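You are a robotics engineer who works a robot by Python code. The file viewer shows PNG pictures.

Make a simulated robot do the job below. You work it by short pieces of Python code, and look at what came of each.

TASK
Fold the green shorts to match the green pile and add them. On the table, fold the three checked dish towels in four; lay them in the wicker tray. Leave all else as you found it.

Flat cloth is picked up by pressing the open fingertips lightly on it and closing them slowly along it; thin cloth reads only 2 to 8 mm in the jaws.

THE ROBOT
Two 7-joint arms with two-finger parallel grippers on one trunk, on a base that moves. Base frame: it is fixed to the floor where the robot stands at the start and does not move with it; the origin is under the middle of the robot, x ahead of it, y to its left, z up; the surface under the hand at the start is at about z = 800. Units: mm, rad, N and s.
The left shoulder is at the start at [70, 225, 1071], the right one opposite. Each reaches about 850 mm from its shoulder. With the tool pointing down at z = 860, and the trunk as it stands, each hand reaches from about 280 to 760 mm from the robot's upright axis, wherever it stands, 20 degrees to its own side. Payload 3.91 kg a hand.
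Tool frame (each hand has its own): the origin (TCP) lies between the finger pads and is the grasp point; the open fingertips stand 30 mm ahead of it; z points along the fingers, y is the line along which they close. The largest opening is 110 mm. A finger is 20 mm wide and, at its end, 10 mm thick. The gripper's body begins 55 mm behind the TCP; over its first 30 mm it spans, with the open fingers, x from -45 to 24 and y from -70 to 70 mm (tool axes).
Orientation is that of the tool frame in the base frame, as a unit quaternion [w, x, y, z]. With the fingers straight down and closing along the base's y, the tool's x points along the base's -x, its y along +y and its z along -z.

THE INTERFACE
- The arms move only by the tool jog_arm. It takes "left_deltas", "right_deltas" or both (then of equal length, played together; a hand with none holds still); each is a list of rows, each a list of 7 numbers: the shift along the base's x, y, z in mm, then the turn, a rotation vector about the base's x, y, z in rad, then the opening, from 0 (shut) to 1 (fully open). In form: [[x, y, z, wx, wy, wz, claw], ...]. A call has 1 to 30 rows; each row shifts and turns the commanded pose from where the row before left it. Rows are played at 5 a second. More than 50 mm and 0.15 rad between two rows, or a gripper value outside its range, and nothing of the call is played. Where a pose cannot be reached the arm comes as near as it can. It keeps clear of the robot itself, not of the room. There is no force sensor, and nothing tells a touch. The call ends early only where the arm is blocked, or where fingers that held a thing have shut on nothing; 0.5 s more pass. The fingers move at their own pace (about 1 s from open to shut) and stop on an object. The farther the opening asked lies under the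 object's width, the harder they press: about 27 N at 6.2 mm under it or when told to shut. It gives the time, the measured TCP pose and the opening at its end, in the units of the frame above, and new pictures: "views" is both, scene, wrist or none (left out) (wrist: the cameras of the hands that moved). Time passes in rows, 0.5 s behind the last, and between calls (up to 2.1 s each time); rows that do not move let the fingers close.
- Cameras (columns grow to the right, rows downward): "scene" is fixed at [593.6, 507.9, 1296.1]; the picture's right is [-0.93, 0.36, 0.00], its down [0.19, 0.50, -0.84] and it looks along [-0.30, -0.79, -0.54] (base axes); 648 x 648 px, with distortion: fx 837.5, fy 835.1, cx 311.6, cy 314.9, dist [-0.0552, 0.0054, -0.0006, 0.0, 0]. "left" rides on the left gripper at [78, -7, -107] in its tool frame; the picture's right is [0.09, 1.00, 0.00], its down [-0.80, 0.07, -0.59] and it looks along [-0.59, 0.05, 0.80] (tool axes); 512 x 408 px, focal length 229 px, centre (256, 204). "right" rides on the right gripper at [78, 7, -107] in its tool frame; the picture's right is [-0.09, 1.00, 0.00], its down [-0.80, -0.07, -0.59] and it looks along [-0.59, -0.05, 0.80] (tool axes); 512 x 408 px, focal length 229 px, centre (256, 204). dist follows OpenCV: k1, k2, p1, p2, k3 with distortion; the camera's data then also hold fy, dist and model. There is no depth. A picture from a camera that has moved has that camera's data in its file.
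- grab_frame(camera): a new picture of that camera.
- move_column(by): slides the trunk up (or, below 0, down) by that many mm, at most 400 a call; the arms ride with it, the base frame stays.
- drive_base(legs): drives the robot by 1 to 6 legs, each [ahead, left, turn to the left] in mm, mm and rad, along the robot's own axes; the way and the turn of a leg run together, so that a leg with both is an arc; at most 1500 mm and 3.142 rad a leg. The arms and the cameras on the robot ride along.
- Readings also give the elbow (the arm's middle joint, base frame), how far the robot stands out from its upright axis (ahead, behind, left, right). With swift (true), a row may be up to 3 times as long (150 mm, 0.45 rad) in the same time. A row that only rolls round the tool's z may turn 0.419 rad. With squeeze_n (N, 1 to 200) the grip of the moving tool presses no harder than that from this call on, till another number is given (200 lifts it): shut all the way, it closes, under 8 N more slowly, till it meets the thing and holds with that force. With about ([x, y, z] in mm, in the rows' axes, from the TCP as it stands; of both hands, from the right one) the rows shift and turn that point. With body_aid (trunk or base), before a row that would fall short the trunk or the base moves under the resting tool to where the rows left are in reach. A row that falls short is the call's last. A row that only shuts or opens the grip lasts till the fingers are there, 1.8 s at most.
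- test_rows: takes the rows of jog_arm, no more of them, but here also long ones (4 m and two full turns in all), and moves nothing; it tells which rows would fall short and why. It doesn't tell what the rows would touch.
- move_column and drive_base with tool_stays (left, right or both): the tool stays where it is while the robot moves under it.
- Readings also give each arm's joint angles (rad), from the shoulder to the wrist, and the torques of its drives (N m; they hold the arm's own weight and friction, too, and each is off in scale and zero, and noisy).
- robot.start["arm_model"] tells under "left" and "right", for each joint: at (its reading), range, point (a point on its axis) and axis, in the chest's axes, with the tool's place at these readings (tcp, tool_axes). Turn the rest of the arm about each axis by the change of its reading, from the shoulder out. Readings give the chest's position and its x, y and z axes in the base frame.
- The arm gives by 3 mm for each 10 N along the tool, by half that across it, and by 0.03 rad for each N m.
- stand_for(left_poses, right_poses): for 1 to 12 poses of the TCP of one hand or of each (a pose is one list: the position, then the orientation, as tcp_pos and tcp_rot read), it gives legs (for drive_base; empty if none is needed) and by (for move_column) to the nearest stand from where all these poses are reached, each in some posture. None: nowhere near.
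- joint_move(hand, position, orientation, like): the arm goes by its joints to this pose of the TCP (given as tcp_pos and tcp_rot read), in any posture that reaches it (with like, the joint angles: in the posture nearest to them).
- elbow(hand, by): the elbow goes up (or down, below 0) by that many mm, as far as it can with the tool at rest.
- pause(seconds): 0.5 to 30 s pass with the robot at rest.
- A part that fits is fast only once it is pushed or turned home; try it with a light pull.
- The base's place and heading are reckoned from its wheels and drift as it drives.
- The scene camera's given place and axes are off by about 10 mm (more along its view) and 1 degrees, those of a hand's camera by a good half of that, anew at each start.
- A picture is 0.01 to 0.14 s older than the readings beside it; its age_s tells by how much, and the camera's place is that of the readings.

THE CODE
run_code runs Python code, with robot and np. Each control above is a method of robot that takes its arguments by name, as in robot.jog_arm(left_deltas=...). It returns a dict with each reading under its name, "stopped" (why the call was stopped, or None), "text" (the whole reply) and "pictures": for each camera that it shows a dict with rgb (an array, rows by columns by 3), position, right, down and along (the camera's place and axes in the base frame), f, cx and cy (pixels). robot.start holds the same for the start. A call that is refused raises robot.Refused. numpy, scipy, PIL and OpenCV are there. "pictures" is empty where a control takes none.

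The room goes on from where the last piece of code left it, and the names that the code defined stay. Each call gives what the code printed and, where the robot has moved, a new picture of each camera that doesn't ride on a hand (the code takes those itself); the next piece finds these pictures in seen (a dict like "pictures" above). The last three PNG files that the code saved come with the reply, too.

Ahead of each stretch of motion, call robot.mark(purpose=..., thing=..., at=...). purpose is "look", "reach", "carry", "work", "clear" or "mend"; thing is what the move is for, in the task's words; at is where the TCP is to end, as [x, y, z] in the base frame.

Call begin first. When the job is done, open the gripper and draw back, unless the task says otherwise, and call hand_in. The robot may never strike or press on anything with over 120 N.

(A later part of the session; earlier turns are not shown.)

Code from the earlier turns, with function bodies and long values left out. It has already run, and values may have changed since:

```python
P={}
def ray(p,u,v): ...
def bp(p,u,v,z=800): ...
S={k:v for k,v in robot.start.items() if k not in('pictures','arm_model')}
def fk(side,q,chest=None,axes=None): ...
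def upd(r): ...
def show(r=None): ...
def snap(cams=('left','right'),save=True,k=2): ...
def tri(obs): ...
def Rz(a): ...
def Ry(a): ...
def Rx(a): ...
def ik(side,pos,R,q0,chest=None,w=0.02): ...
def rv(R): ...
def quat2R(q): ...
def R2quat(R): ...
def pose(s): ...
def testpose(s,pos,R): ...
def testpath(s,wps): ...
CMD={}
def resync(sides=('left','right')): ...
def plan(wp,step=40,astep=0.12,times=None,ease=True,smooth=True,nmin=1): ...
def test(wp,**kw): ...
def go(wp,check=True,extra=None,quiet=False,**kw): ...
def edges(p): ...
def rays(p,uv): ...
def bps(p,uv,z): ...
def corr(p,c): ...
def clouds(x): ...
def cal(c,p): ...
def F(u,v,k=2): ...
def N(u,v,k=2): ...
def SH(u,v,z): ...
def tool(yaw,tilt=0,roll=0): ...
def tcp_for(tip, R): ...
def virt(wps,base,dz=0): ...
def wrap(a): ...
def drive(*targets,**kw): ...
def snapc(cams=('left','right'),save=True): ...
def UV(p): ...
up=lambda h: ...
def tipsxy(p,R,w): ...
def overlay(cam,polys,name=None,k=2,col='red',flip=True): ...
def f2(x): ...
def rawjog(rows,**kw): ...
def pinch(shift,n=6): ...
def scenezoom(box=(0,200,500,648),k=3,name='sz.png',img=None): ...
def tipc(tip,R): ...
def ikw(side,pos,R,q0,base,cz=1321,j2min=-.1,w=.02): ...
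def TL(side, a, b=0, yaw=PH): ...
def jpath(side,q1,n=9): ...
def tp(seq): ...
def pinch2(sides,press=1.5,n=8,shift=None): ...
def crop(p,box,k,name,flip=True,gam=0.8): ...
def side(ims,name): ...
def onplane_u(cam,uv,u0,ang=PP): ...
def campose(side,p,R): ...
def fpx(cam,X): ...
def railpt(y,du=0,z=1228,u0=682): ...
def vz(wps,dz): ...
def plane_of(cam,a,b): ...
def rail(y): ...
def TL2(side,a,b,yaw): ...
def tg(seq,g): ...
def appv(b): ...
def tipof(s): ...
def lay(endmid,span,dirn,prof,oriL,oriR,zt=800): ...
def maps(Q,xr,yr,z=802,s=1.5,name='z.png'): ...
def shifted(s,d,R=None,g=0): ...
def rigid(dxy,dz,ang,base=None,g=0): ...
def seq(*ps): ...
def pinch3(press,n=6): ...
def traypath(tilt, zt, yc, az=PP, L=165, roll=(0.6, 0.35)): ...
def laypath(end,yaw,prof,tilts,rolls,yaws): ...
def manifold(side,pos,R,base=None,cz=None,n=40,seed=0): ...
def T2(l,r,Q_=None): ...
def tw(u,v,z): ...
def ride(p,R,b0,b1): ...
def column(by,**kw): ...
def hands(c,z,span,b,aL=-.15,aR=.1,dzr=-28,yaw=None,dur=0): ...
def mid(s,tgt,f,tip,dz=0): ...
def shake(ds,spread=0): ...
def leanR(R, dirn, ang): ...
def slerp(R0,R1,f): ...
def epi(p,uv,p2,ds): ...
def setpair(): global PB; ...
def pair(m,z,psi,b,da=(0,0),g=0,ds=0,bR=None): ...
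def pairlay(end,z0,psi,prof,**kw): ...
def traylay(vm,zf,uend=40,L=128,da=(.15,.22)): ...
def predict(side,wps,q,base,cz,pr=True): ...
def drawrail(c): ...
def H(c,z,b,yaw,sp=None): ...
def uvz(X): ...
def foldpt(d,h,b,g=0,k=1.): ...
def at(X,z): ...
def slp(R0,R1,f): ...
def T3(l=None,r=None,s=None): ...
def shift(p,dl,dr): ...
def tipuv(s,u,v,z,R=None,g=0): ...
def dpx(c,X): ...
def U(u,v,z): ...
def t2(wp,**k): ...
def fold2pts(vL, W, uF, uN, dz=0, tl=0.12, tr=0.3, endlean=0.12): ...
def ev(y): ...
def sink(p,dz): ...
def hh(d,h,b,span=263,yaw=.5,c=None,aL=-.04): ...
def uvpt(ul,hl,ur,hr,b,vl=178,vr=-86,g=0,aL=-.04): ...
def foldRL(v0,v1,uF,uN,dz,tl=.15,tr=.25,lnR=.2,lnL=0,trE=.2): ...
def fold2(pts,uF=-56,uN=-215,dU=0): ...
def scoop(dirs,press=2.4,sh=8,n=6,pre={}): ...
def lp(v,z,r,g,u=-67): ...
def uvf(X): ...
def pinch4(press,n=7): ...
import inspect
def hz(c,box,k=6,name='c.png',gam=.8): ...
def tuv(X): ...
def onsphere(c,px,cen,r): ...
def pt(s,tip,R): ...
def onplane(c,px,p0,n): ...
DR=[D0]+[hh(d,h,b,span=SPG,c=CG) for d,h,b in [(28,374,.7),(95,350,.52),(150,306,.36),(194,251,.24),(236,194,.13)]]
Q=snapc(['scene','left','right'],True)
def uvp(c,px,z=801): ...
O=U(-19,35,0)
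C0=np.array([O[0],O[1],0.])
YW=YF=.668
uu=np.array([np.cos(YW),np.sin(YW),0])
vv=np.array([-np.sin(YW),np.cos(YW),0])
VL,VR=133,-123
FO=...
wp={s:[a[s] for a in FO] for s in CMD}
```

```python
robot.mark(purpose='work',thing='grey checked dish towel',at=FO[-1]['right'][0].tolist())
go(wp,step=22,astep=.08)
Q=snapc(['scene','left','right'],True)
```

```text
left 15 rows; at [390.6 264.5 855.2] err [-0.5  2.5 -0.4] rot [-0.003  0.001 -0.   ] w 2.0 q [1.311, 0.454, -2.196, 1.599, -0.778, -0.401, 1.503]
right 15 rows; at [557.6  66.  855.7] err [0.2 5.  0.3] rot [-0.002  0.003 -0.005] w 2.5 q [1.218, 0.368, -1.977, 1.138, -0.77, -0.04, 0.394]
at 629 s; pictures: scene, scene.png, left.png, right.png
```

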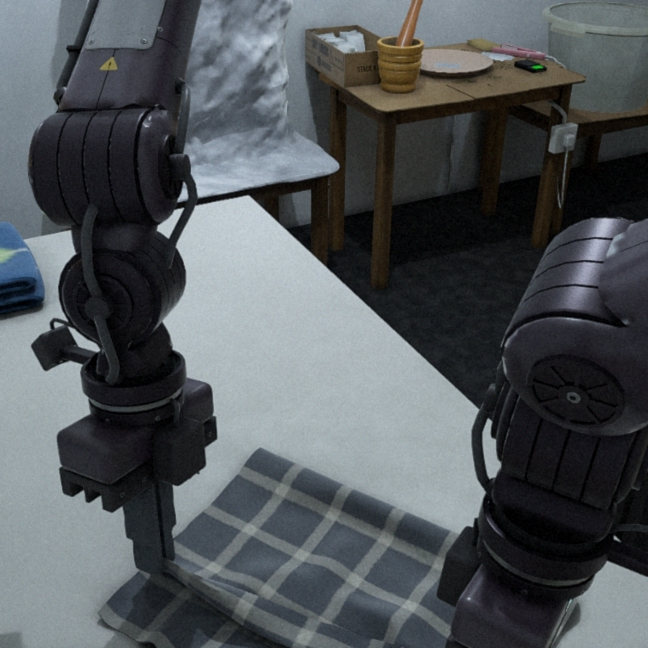

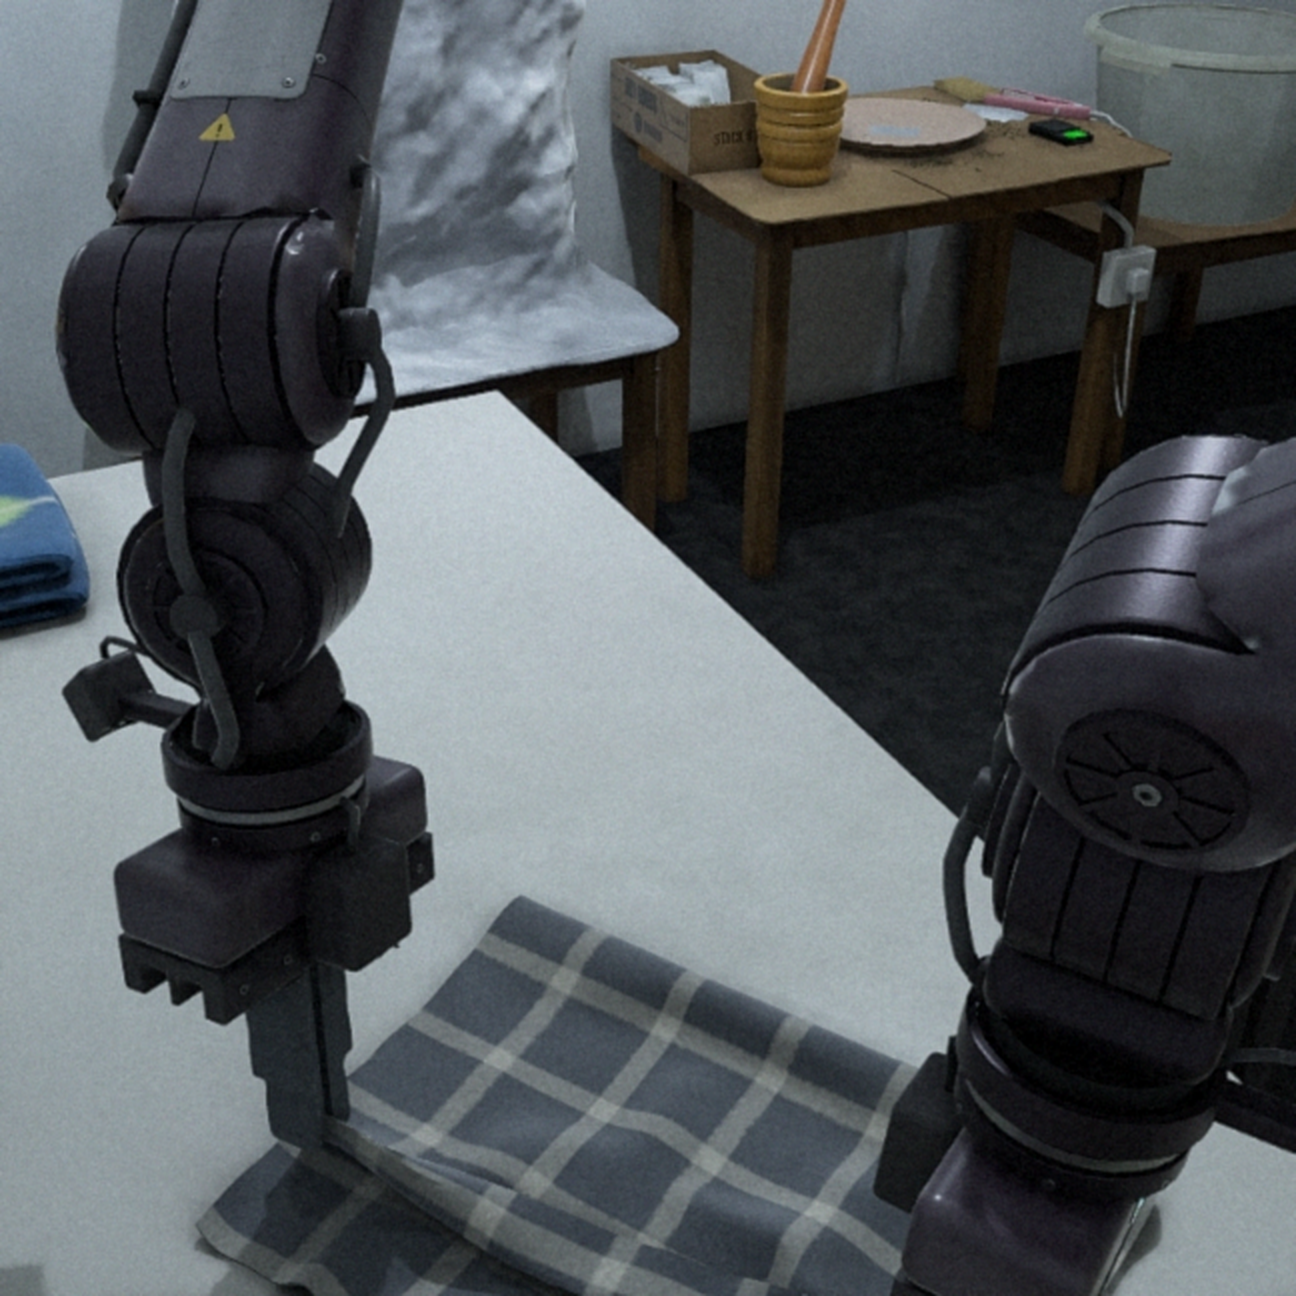

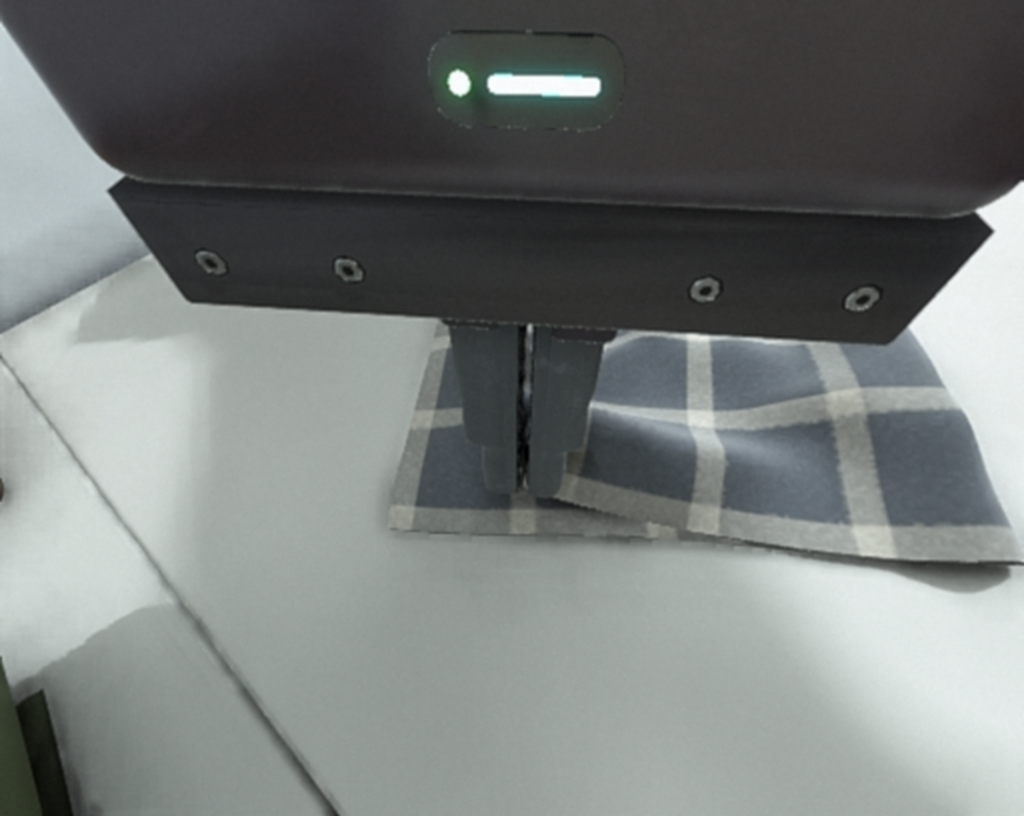

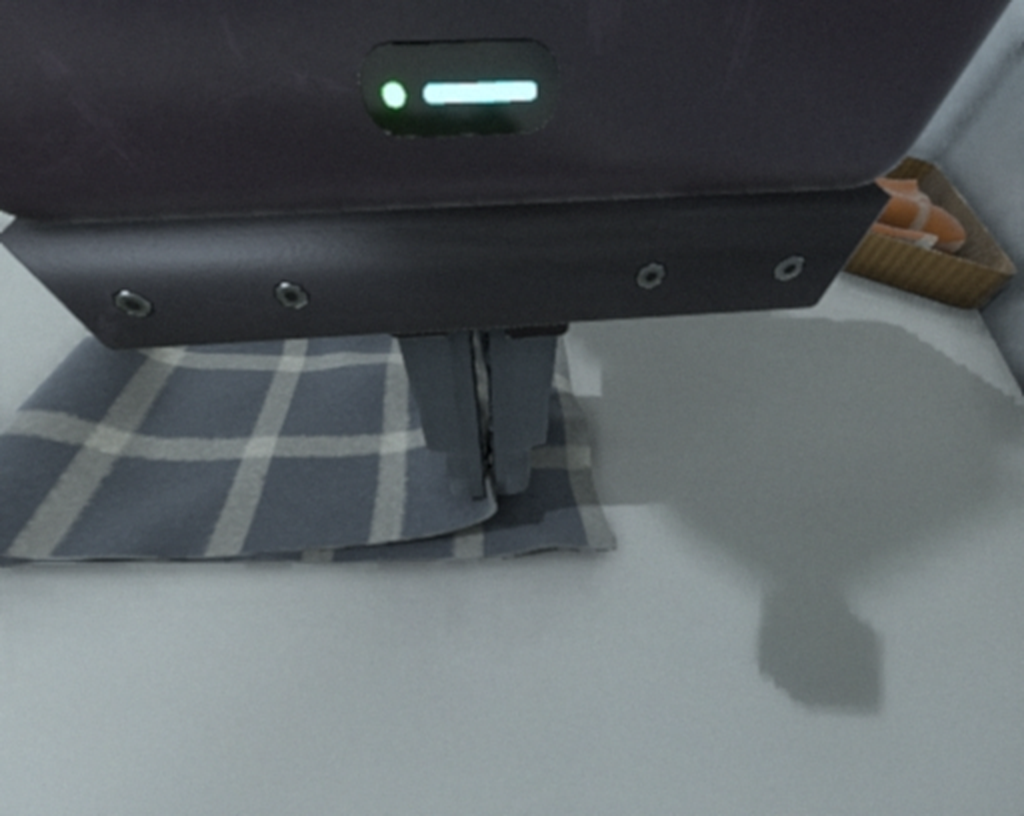

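```python
print('R',[(px,uvp('right',px,z)) for px,z in [((615,548),802),((468,557),801),((318,558),801),((387,538),815),((224,555),805),((30,555),815),((260,447),804),((395,441),812),((575,458),801)]])
print('L',[(px,uvp('left',px,z)) for px,z in [((390,530),801),((522,533),801),((660,538),801),((705,532),808),((872,558),808),((1020,562),815),((577,497),822),((422,418),801),((437,355),801)]])
print('S',[(px,uvz(bp(Q['scene'],px[0]/2,px[1]/2,z=z))[:2]) for px,z in [((198,1228),802),((520,897),815),((500,1058),804),((565,978),815),((425,1138),810),((605,1110),806),((708,1163),812),((820,1215),812),((800,1020),818)]])
print(uvz(pose('left')[0]+30*pose('left')[1][:,2]),uvz(pose('right')[0]+30*pose('right')[1][:,2]))
```

```text
R [((615, 548), array([   7., -138.])), ((468, 557), array([ -46., -139.])), ((318, 558), array([ -95., -138.])), ((387, 538), array([ -72., -139.])), ((224, 555), array([-122., -138.])), ((30, 555), array([-167., -141.])), ((260, 447), array([-123.,  -94.])), ((395, 441), array([-73., -97.])), ((575, 458), array([  1., -96.]))]
L [((390, 530), array([  3., 149.])), ((522, 533), array([-48., 148.])), ((660, 538), array([-96., 149.])), ((705, 532), array([-109.,  149.])), ((872, 558), array([-154.,  156.])), ((1020, 562), array([-186.,  159.])), ((577, 497), array([-68., 145.])), ((422, 418), array([ 3., 95.])), ((437, 355), array([ 4., 54.]))]
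S [((198, 1228), array([  -2., -144.])), ((520, 897), array([-204., -138.])), ((500, 1058), array([-128.,  -97.])), ((565, 978), array([-171.,  -93.])), ((425, 1138), array([-75., -94.])), ((605, 1110), array([-125.,  -46.])), ((708, 1163), array([-119.,    4.])), ((820, 1215), array([-119.,   50.])), ((800, 1020), array([-197.,    2.]))]
[-51. 135. 826.] [ -43. -119.  826.]
at 629 s; pictures: none, as the robot has not moved
```

```python
E=uvpt(-48,11,-36,11,.15,vl=VL-1,vr=VR)
go({s:[E[s]] for s in CMD},step=12)
robot.mark(purpose='clear',thing='grey checked dish towel',at=U(-5,130,890).tolist())
rawjog({s:[[0,0,0,0,0,0,.14],[0,0,0,0,0,0,.28],[0,0,0,0,0,0,.28]] for s in CMD})
E1=uvpt(-26,20,-14,20,.15,vl=VL,vr=VR,g=.28); E2=uvpt(-12,60,-4,60,.15,vl=VL-8,vr=VR+4,g=.3)
go({s:[E1[s],E2[s]] for s in CMD},step=18)
Q=snapc(['scene','left','right'],True)
```

```text
left 2 rows; at [394.7 266.5 840. ] err [-0.1  2.8 -0.6] rot [-0.003  0.001 -0.   ] w 2.0 q [1.278, 0.435, -2.199, 1.538, -0.749, -0.391, 1.471]
right 2 rows; at [564.9  69.9 840.5] err [-0.3  2.7  0.1] rot [ 0.004 -0.     0.002] w 2.5 q [1.187, 0.323, -1.984, 1.04, -0.742, -0.005, 0.358]
left at [394.3 266.8 839.6] err [-0.5  3.1 -1. ] w 31.0 stopped None
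right at [565.   70.6 840.9] err [-0.2  3.4  0.5] w 30.5 stopped None
left 5 rows; at [427.5 282.9 889.4] err [ 0.1  2.4 -0.2] rot [-0.003  0.001 -0.   ] w 31.0 q [1.377, 0.48, -2.138, 1.569, -0.852, -0.314, 1.461]
right 5 rows; at [588.1  93.6 889.4] err [ 0.3  3.5 -0. ] rot [ 0.003 -0.006  0.002] w 33.5 q [1.283, 0.286, -1.969, 1.037, -0.829, 0.038, 0.396]
at 634 s; pictures: scene, scene.png, left.png, right.png
```

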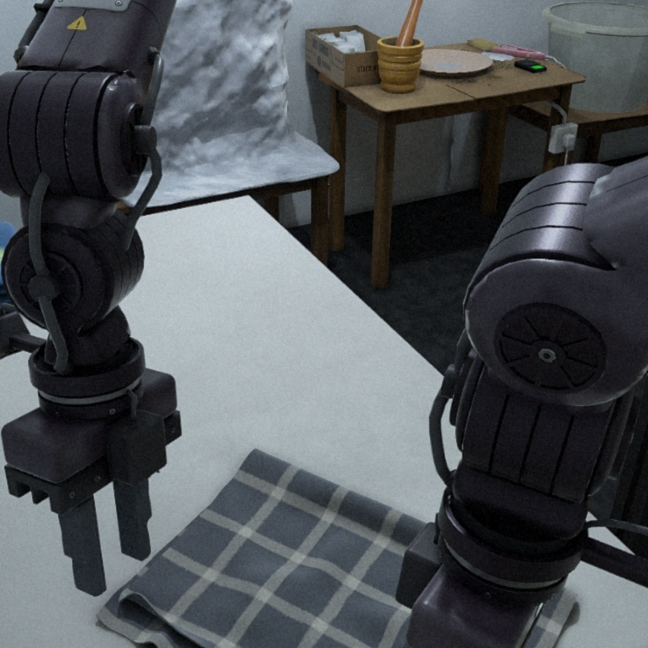

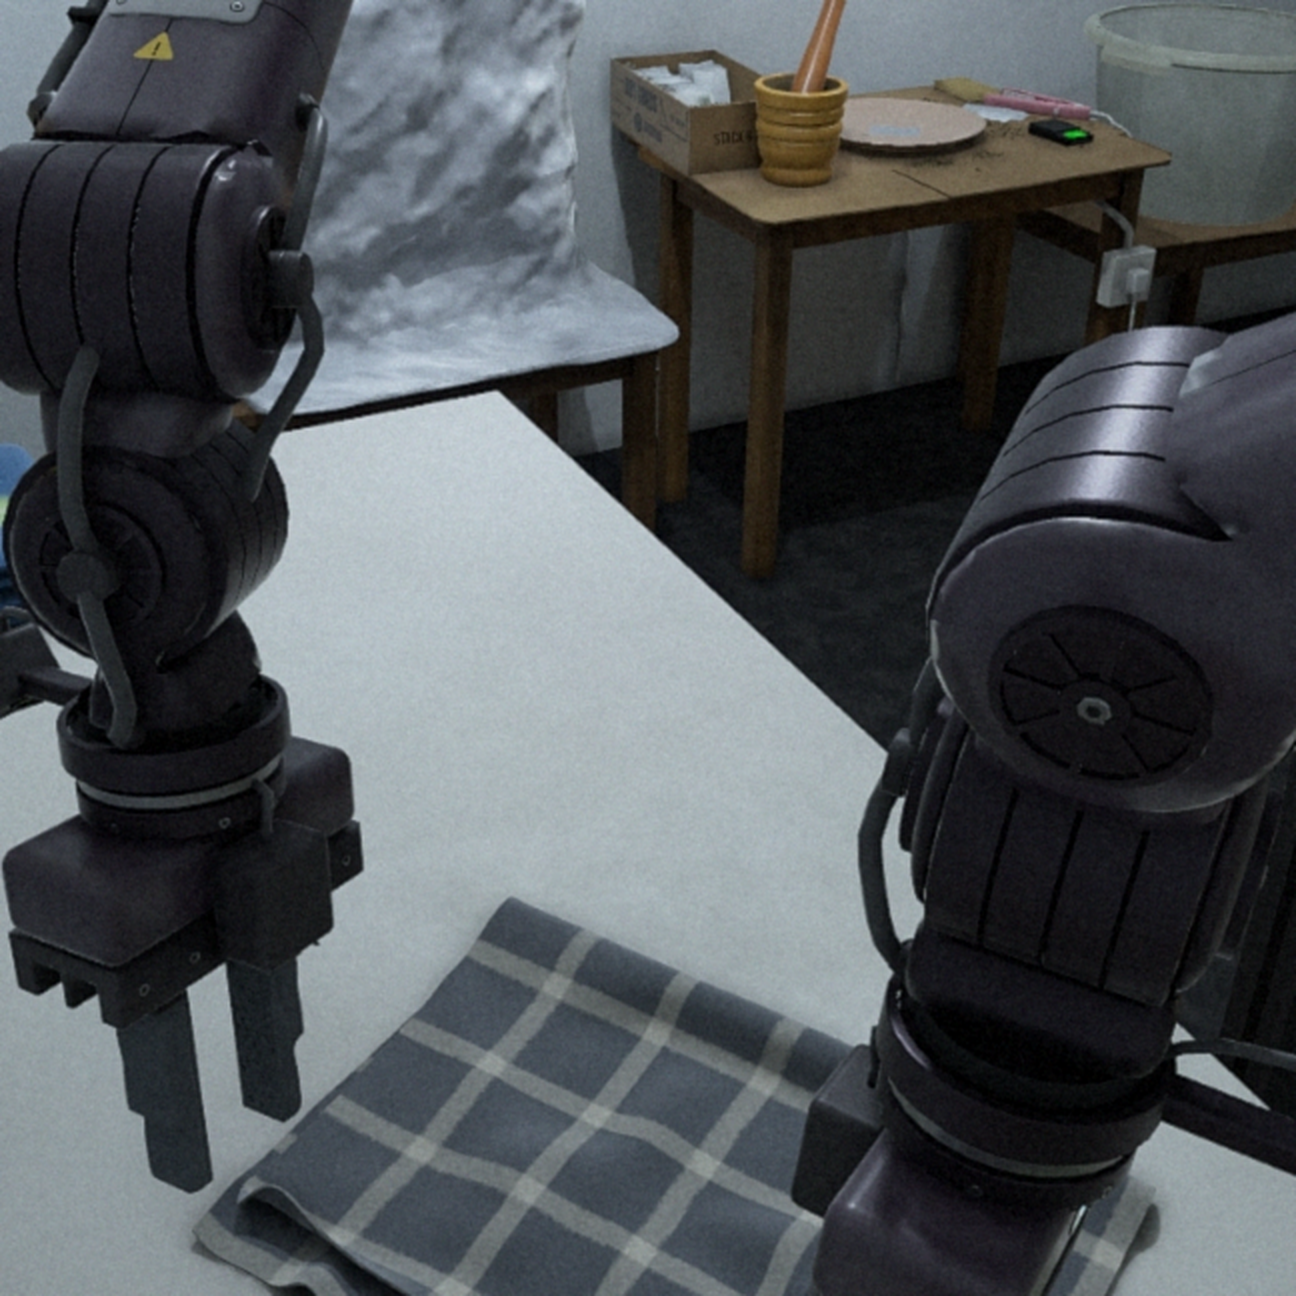

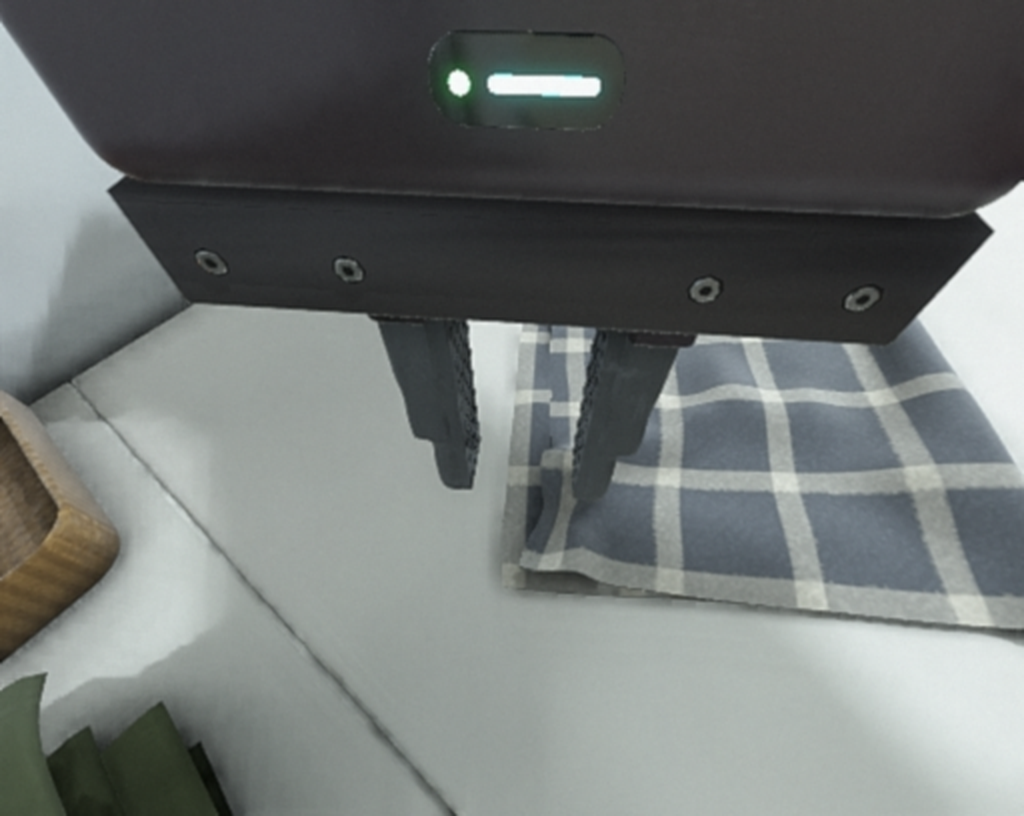

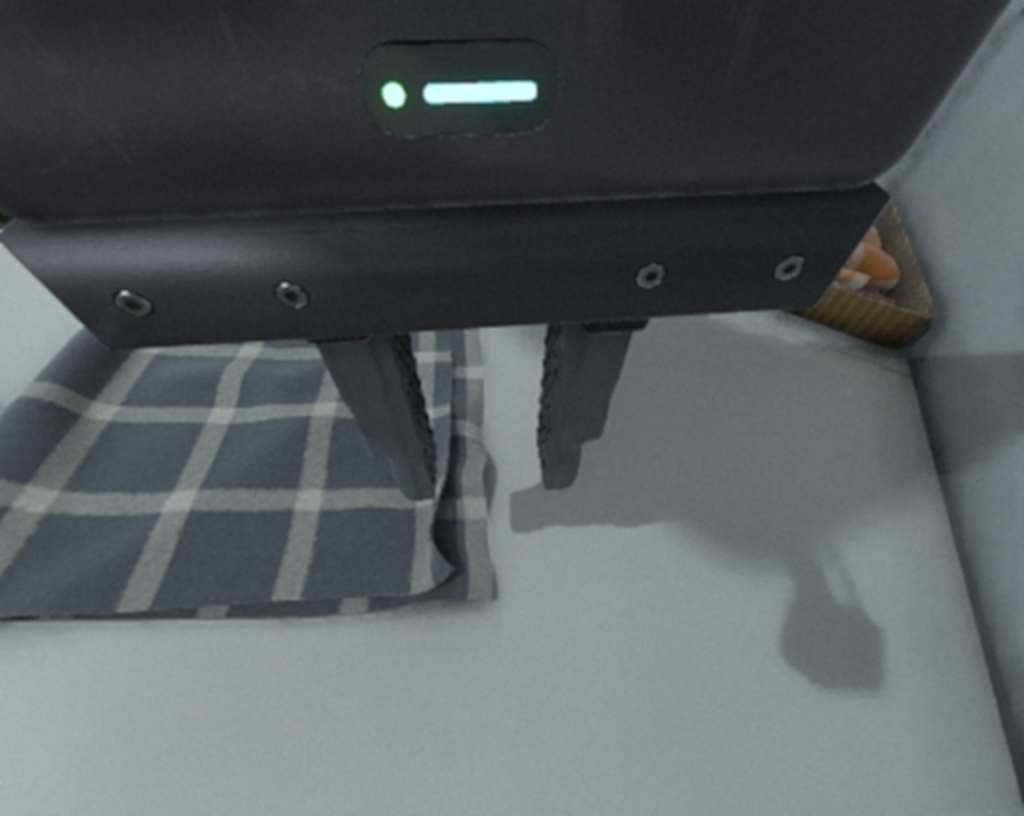

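```python
print('R',[(px,uvp('right',px,z)) for px,z in [((495,599),802),((455,572),808),((484,375),801),((451,357),803),((468,372),801),((484,430),802),((450,410),803),((322,410),803),((222,414),803),((105,412),812),((35,387),815)]])
print('L',[(px,uvp('left',px,z)) for px,z in [((503,587),801),((521,567),808),((515,395),801),((550,407),803),((520,338),801),((549,344),803),((534,338),801),((670,402),803),((770,395),803),((883,395),808),((950,378),815)]])
print('S',[(px,uvz(bp(Q['scene'],px[0]/2,px[1]/2,z=z))[:2]) for px,z in [((512,898),815),((585,932),817),((685,977),818),((790,1022),818),((765,1078),815),((706,1165),808),((637,1250),803),((1152,1205),812)]])
```

```text
R [((495, 599), array([   9., -138.])), ((455, 572), array([  -7., -130.])), ((484, 375), array([11., -5.])), ((451, 357), array([-8.,  7.])), ((468, 372), array([ 2., -3.])), ((484, 430), array([  9., -50.])), ((450, 410), array([ -9., -37.])), ((322, 410), array([-74., -40.])), ((222, 414), array([-119.,  -45.])), ((105, 412), array([-162.,  -54.])), ((35, 387), array([-193.,  -43.]))]
L [((503, 587), array([  4., 148.])), ((521, 567), array([ -4., 142.])), ((515, 395), array([ 9., 44.])), ((550, 407), array([-11.,  54.])), ((520, 338), array([11., -3.])), ((549, 344), array([-8.,  5.])), ((534, 338), array([ 2., -3.])), ((670, 402), array([-72.,  53.])), ((770, 395), array([-120.,   49.])), ((883, 395), array([-165.,   55.])), ((950, 378), array([-190.,   52.]))]
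S [((512, 898), array([-201., -141.])), ((585, 932), array([-198., -100.])), ((685, 977), array([-195.,  -49.])), ((790, 1022), array([-194.,   -1.])), ((765, 1078), array([-165.,    3.])), ((706, 1165), array([-120.,    2.])), ((637, 1250), array([-78.,  -3.])), ((1152, 1205), array([-184.,  151.]))]
at 634 s; pictures: none, as the robot has not moved
```

```python
RFg=tool(YF-np.pi,.08); RNg=tool(YF,.24)
pF=tcp_for(U(6,3,802),RFg); pN=tcp_for(U(-186,2,803),RNg)
R0l,R0r=CMD['left'][1],CMD['right'][1]
wp={'left':[(U(-2,70,905),slp(R0l,RFg,.5),.38),(pF+up(42),RFg,.44)],
    'right':[(U(-110,-75,910),slp(R0r,RNg,.5),.38),(pN+up(50),RNg,.44)]}
wp2={'left':wp['left']+[(pF-up(4),RFg,.44)],'right':wp['right']+[(pN-up(4),RNg,.44)]}
print(t2(wp2))
robot.mark(purpose='reach',thing='grey checked dish towel',at=pF.tolist())
go(wp,step=35,astep=.14)
Q=snapc(['scene','left','right'],True)
```

```text
ok
left 13 rows; at [514.5 195.8 873.7] err [-1.   2.8 -1. ] rot [ 0.002  0.006 -0.003] w 49.0 q [1.318, -0.038, -2.208, 0.843, -0.939, 0.271, -0.147]
right 13 rows; at [373.7  82.4 884.4] err [ 0.4  2.8 -0.1] rot [-0.005  0.001  0.001] w 46.5 q [0.887, 0.513, -1.676, 1.773, -0.969, -0.824, 2.171]
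at 638 s; pictures: scene, scene.png, left.png, right.png
```

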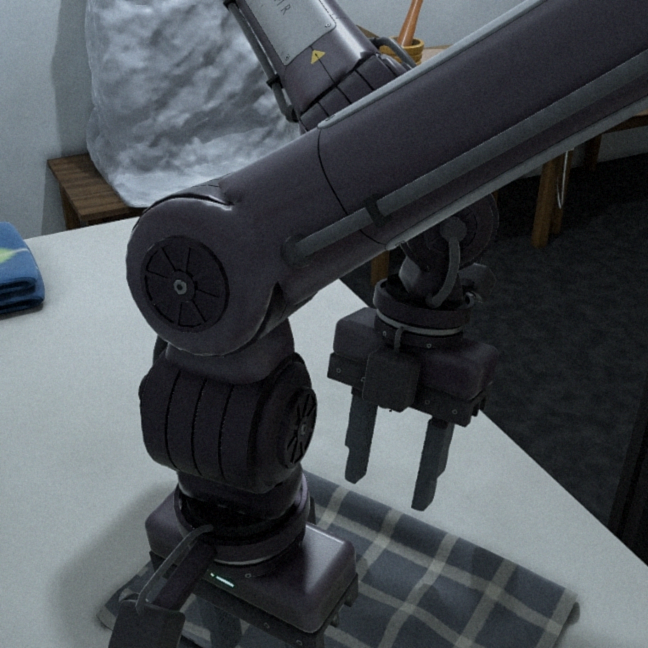

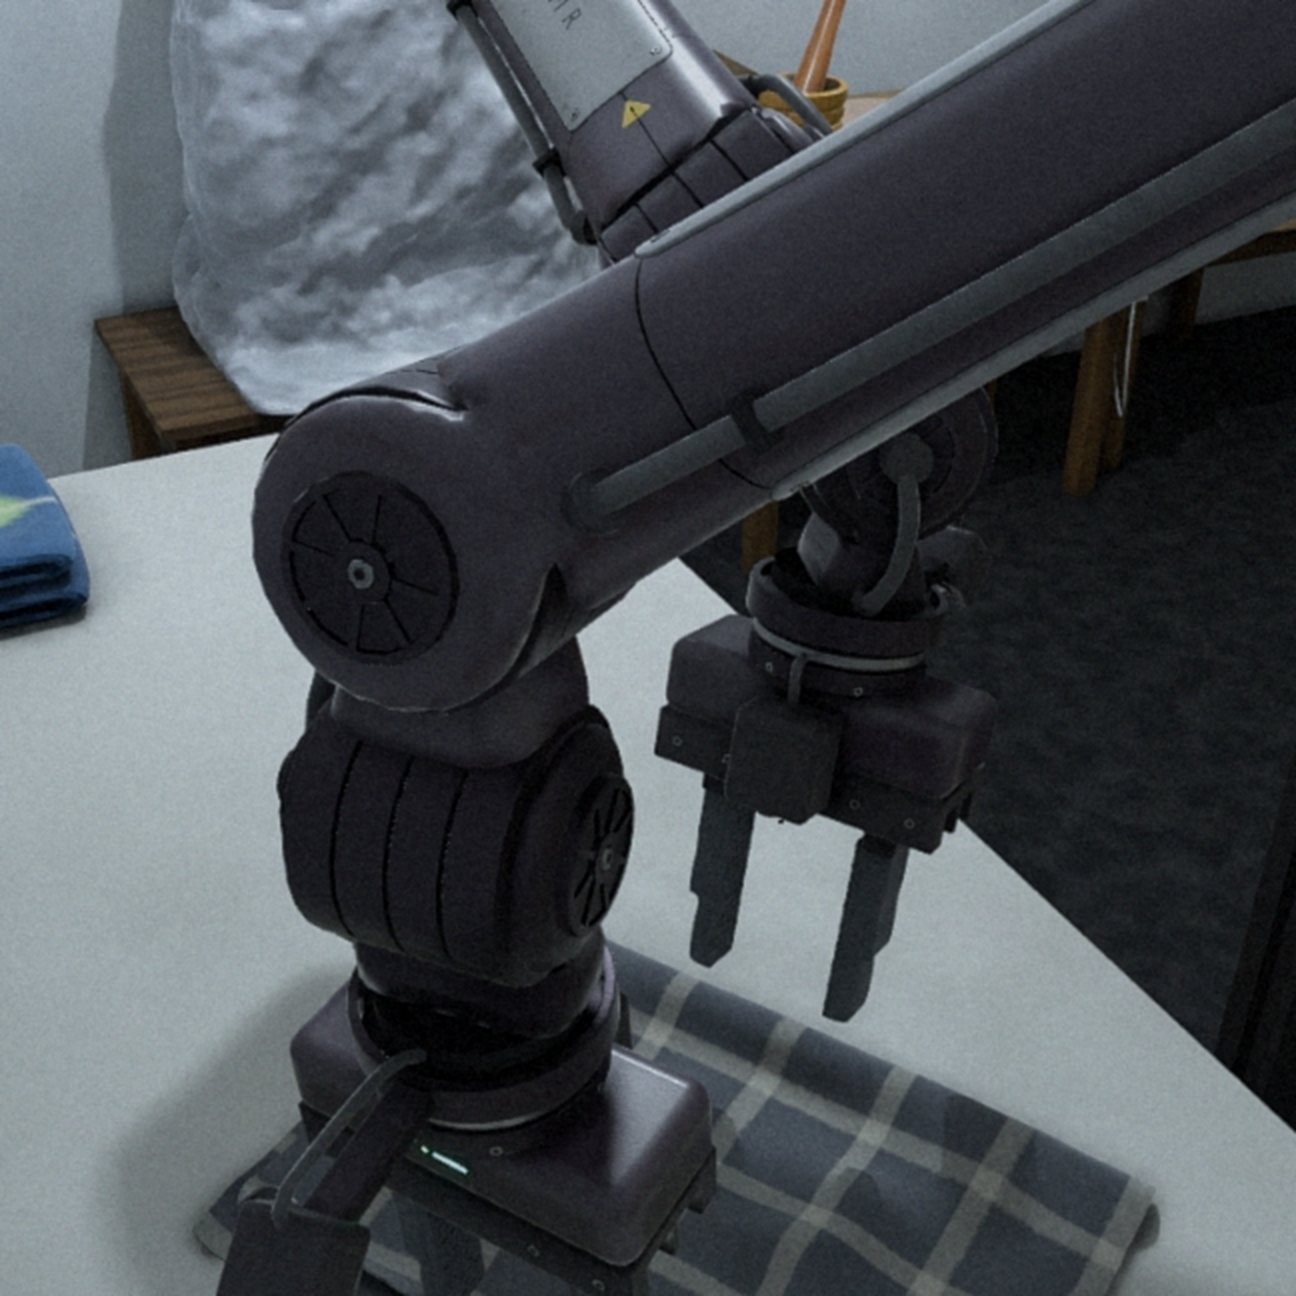

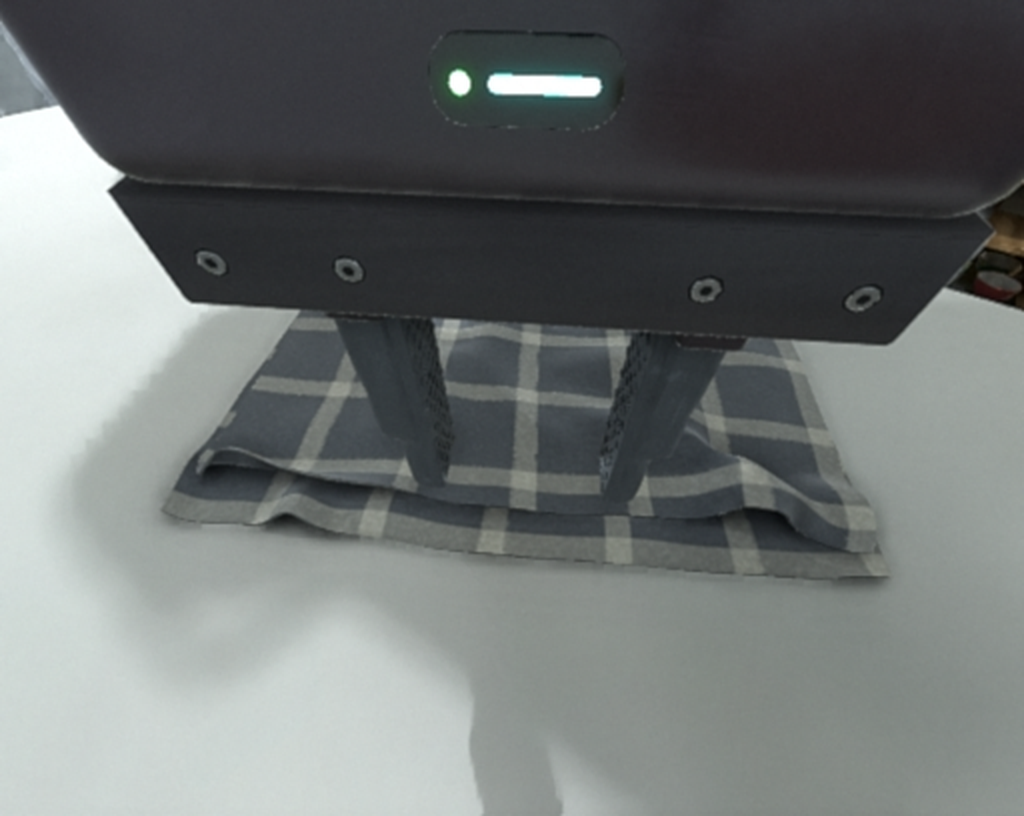

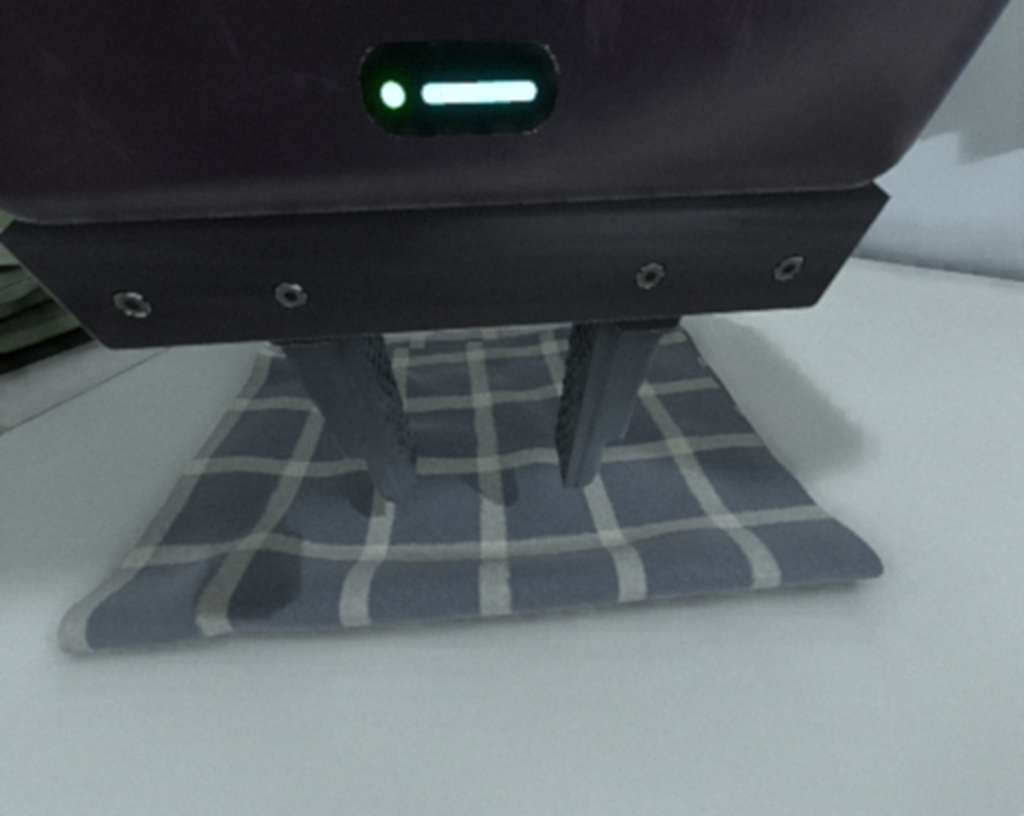

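```python
print('L',[(px,uvp('left',px,z)) for px,z in [((162,512),802),((888,577),801),((490,553),801),((522,508),803),((430,498),804),((620,515),803),((370,540),801),((618,562),801)]])
print('R',[(px,uvp('right',px,z)) for px,z in [((60,640),809),((883,572),809),((497,615),807),((494,549),813),((355,627),807),((632,600),807)]])
print(T3(r=(494,549),s=(765,1080)),uvz(T3(r=(494,549),s=(765,1080))[0]))
for s in CMD: print(uvz(pose(s)[0]+30*pose(s)[1][:,2]), uvz(tipof(s)))
```

```text
L [((162, 512), array([   6., -140.])), ((888, 577), array([  5., 146.])), ((490, 553), array([10., -4.])), ((522, 508), array([-10.,   6.])), ((430, 498), array([-10., -32.])), ((620, 515), array([-10.,  47.])), ((370, 540), array([  9., -52.])), ((618, 562), array([ 9., 45.]))]
R [((60, 640), array([-196.,  154.])), ((883, 572), array([-201., -142.])), ((497, 615), array([-201.,    4.])), ((494, 549), array([-178.,    3.])), ((355, 627), array([-201.,   54.])), ((632, 600), array([-201.,  -45.]))]
(array([382. ,  86.1, 805. ]), 2.1) [-173.    2.  805.]
[ -3.   6. 844.] [ -4.   3. 845.]
[-174.    4.  855.] [-176.    2.  855.]
at 638 s; pictures: none, as the robot has not moved
```

```python
pF2=pF-2*uu-1.5*vv; pN2=pN-2*uu+1*vv
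go({'left':[(pF2,RFg,.44)],'right':[(pN2,RNg,.44)]},step=18)
Q=snapc(['left','right'],True)
```

```text
left 4 rows; at [514.9 192.9 832.7] err [ 0.1  2.3 -0. ] rot [-0.002 -0.    -0.005] w 48.0 q [1.173, -0.131, -2.215, 0.592, -0.922, 0.29, -0.253]
right 4 rows; at [371.2  82.3 834.8] err [0.1 3.2 0.3] rot [-0.005  0.001  0.001] w 46.5 q [0.834, 0.476, -1.754, 1.635, -0.759, -0.801, 2.014]
at 640 s; pictures: scene, left.png, right.png
```

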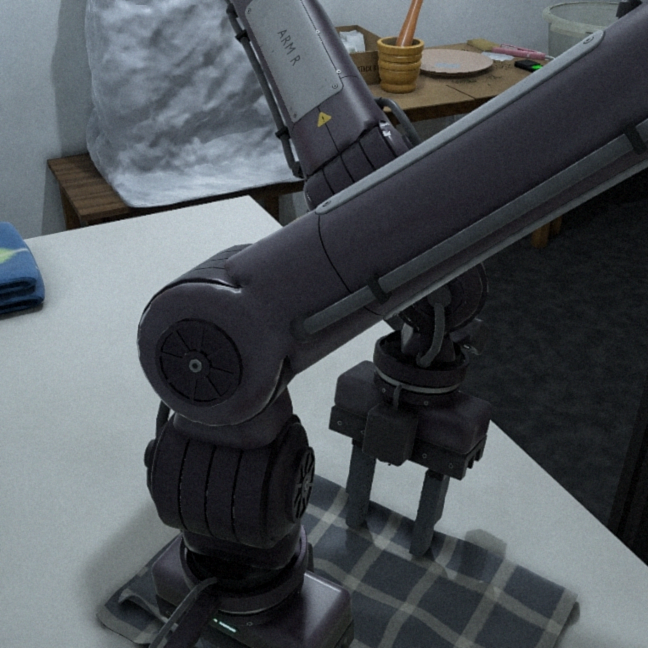

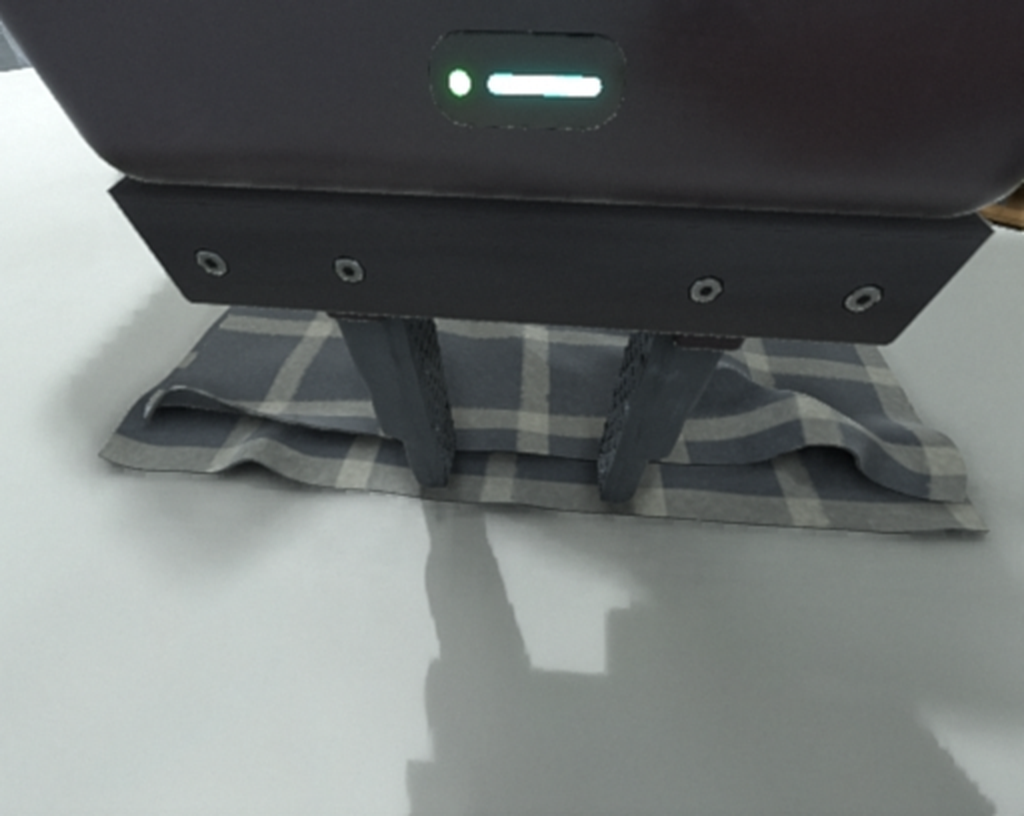

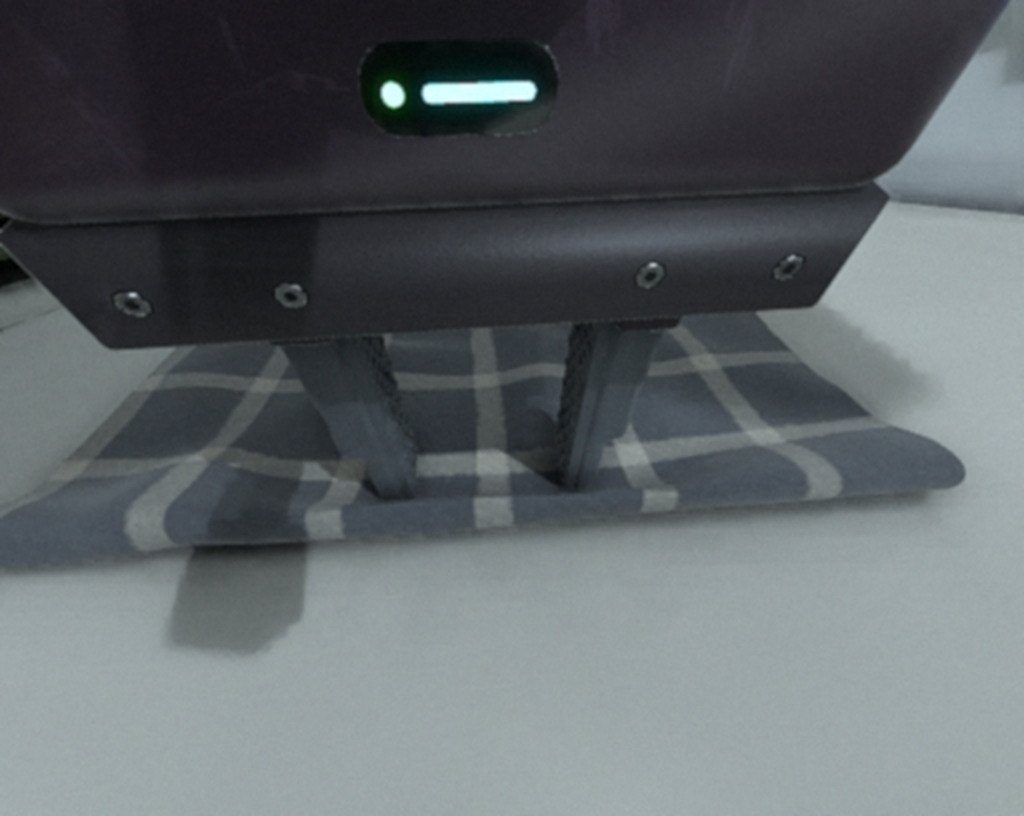

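```python
pinch3({'left':3.6,'right':3.8},n=8)
Q=snapc(['left','right'],True)
crop(P['left'],(400,380,660,560),4,'c.png')
```

```text
left at [516.2 193.1 832.4] err [1.4 2.5 3.3] w 8.2 stopped None
right at [370.8  83.  834.1] err [-0.3  3.9  3.4] w 6.5 stopped None
at 649 s; pictures: scene, left.png, right.png, c.png
```

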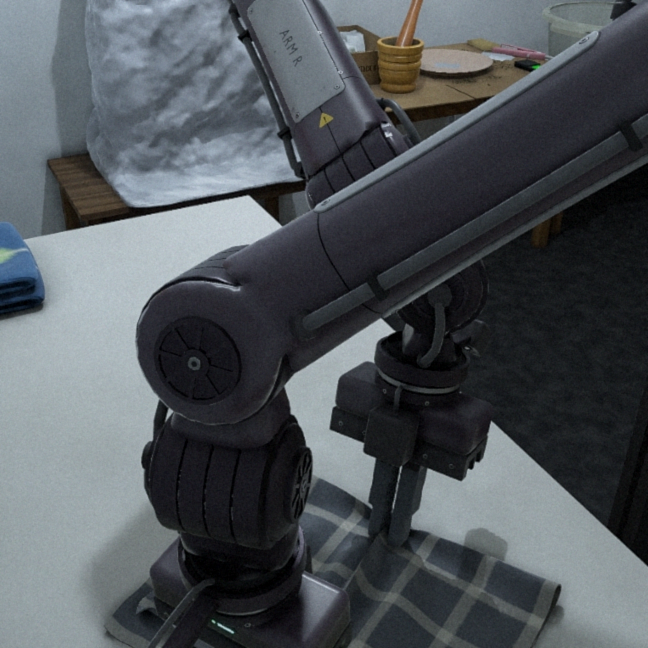

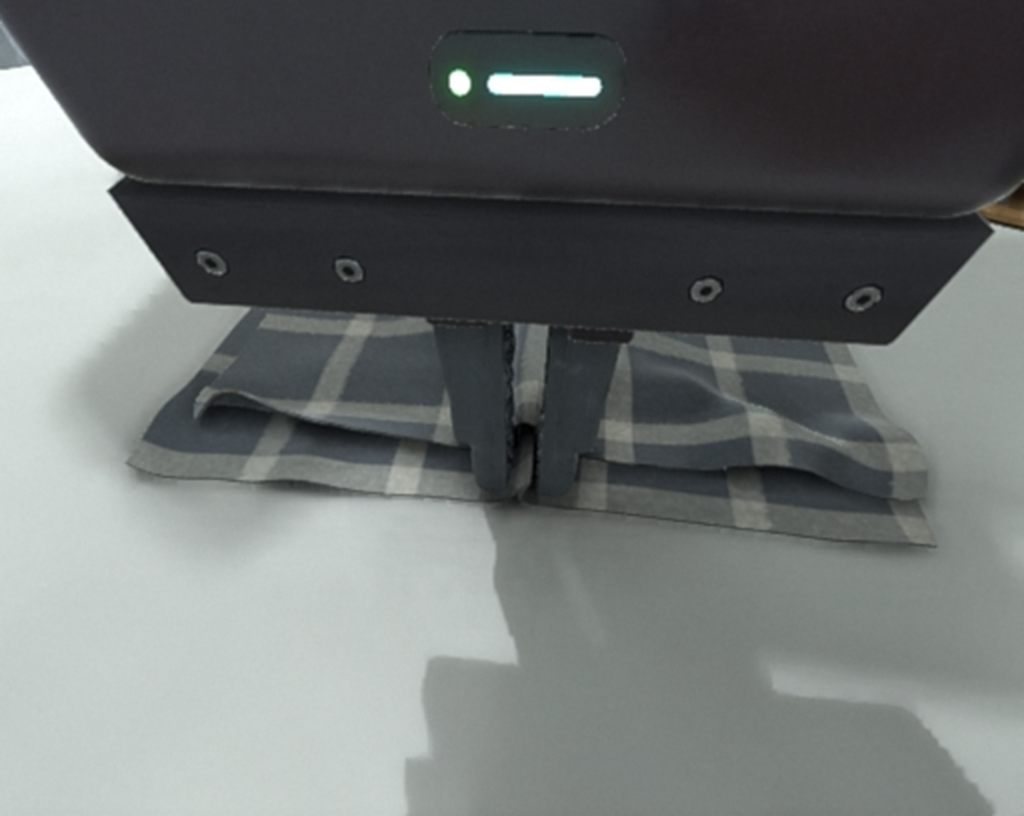

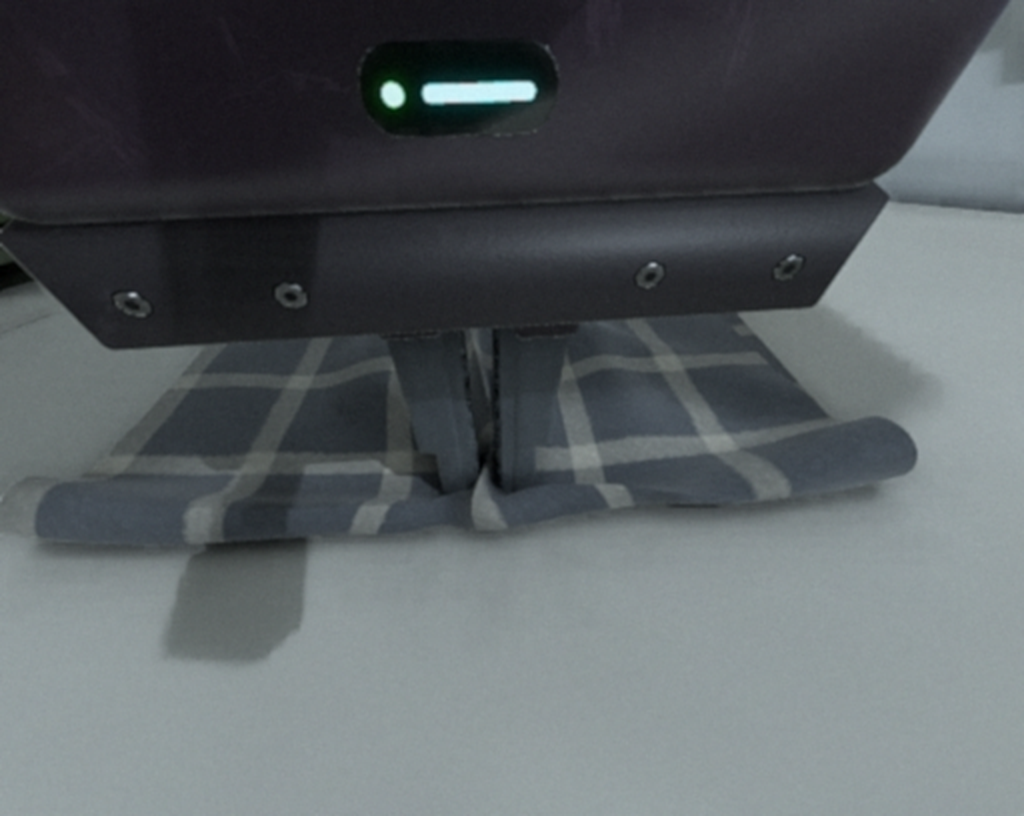

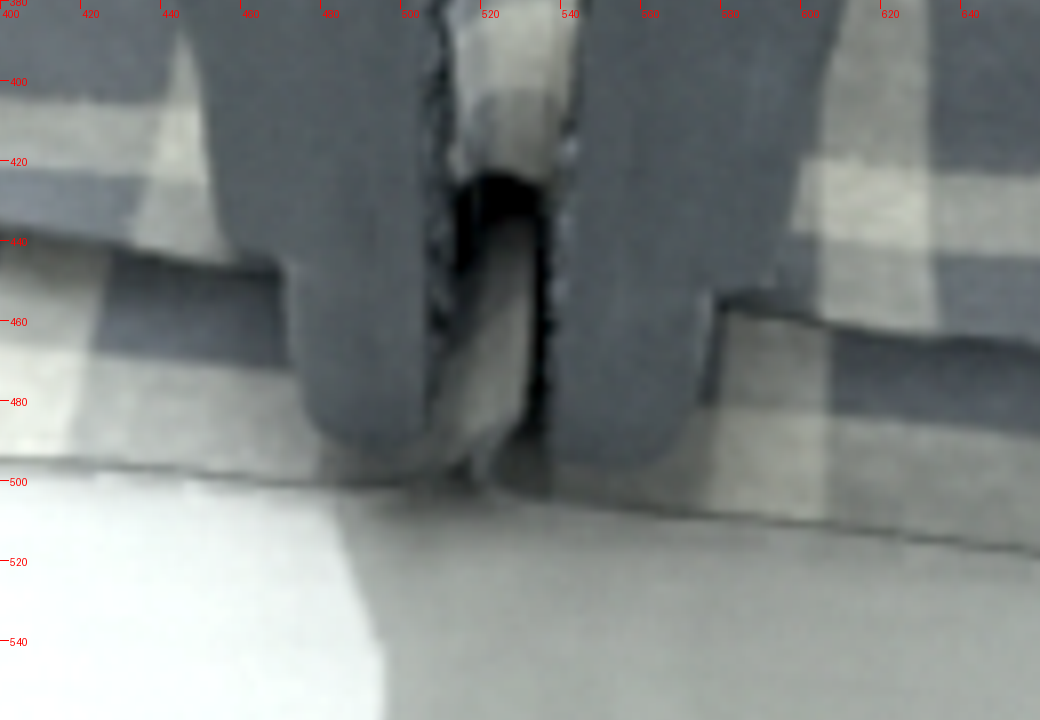

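```python
robot.mark(purpose='work',thing='grey checked dish towel',at=(pF2+up(4)).tolist())
rawjog({s:[[0,0,3.8,0,0,0,0],[0,0,3,0,0,0,0],[0,0,0.01,0,0,0,0]] for s in CMD})
Q=snapc(['left','right'],True)
crop(P['left'],(400,380,660,560),4,'c.png')
```

```text
left at [514.7 193.7 835.3] err [-0.1  3.1 -0.6] w 4.2 stopped None
right at [371.5  82.3 838.6] err [0.4 3.2 1.1] w 2.5 stopped None
at 650 s; pictures: scene, left.png, right.png, c.png
```

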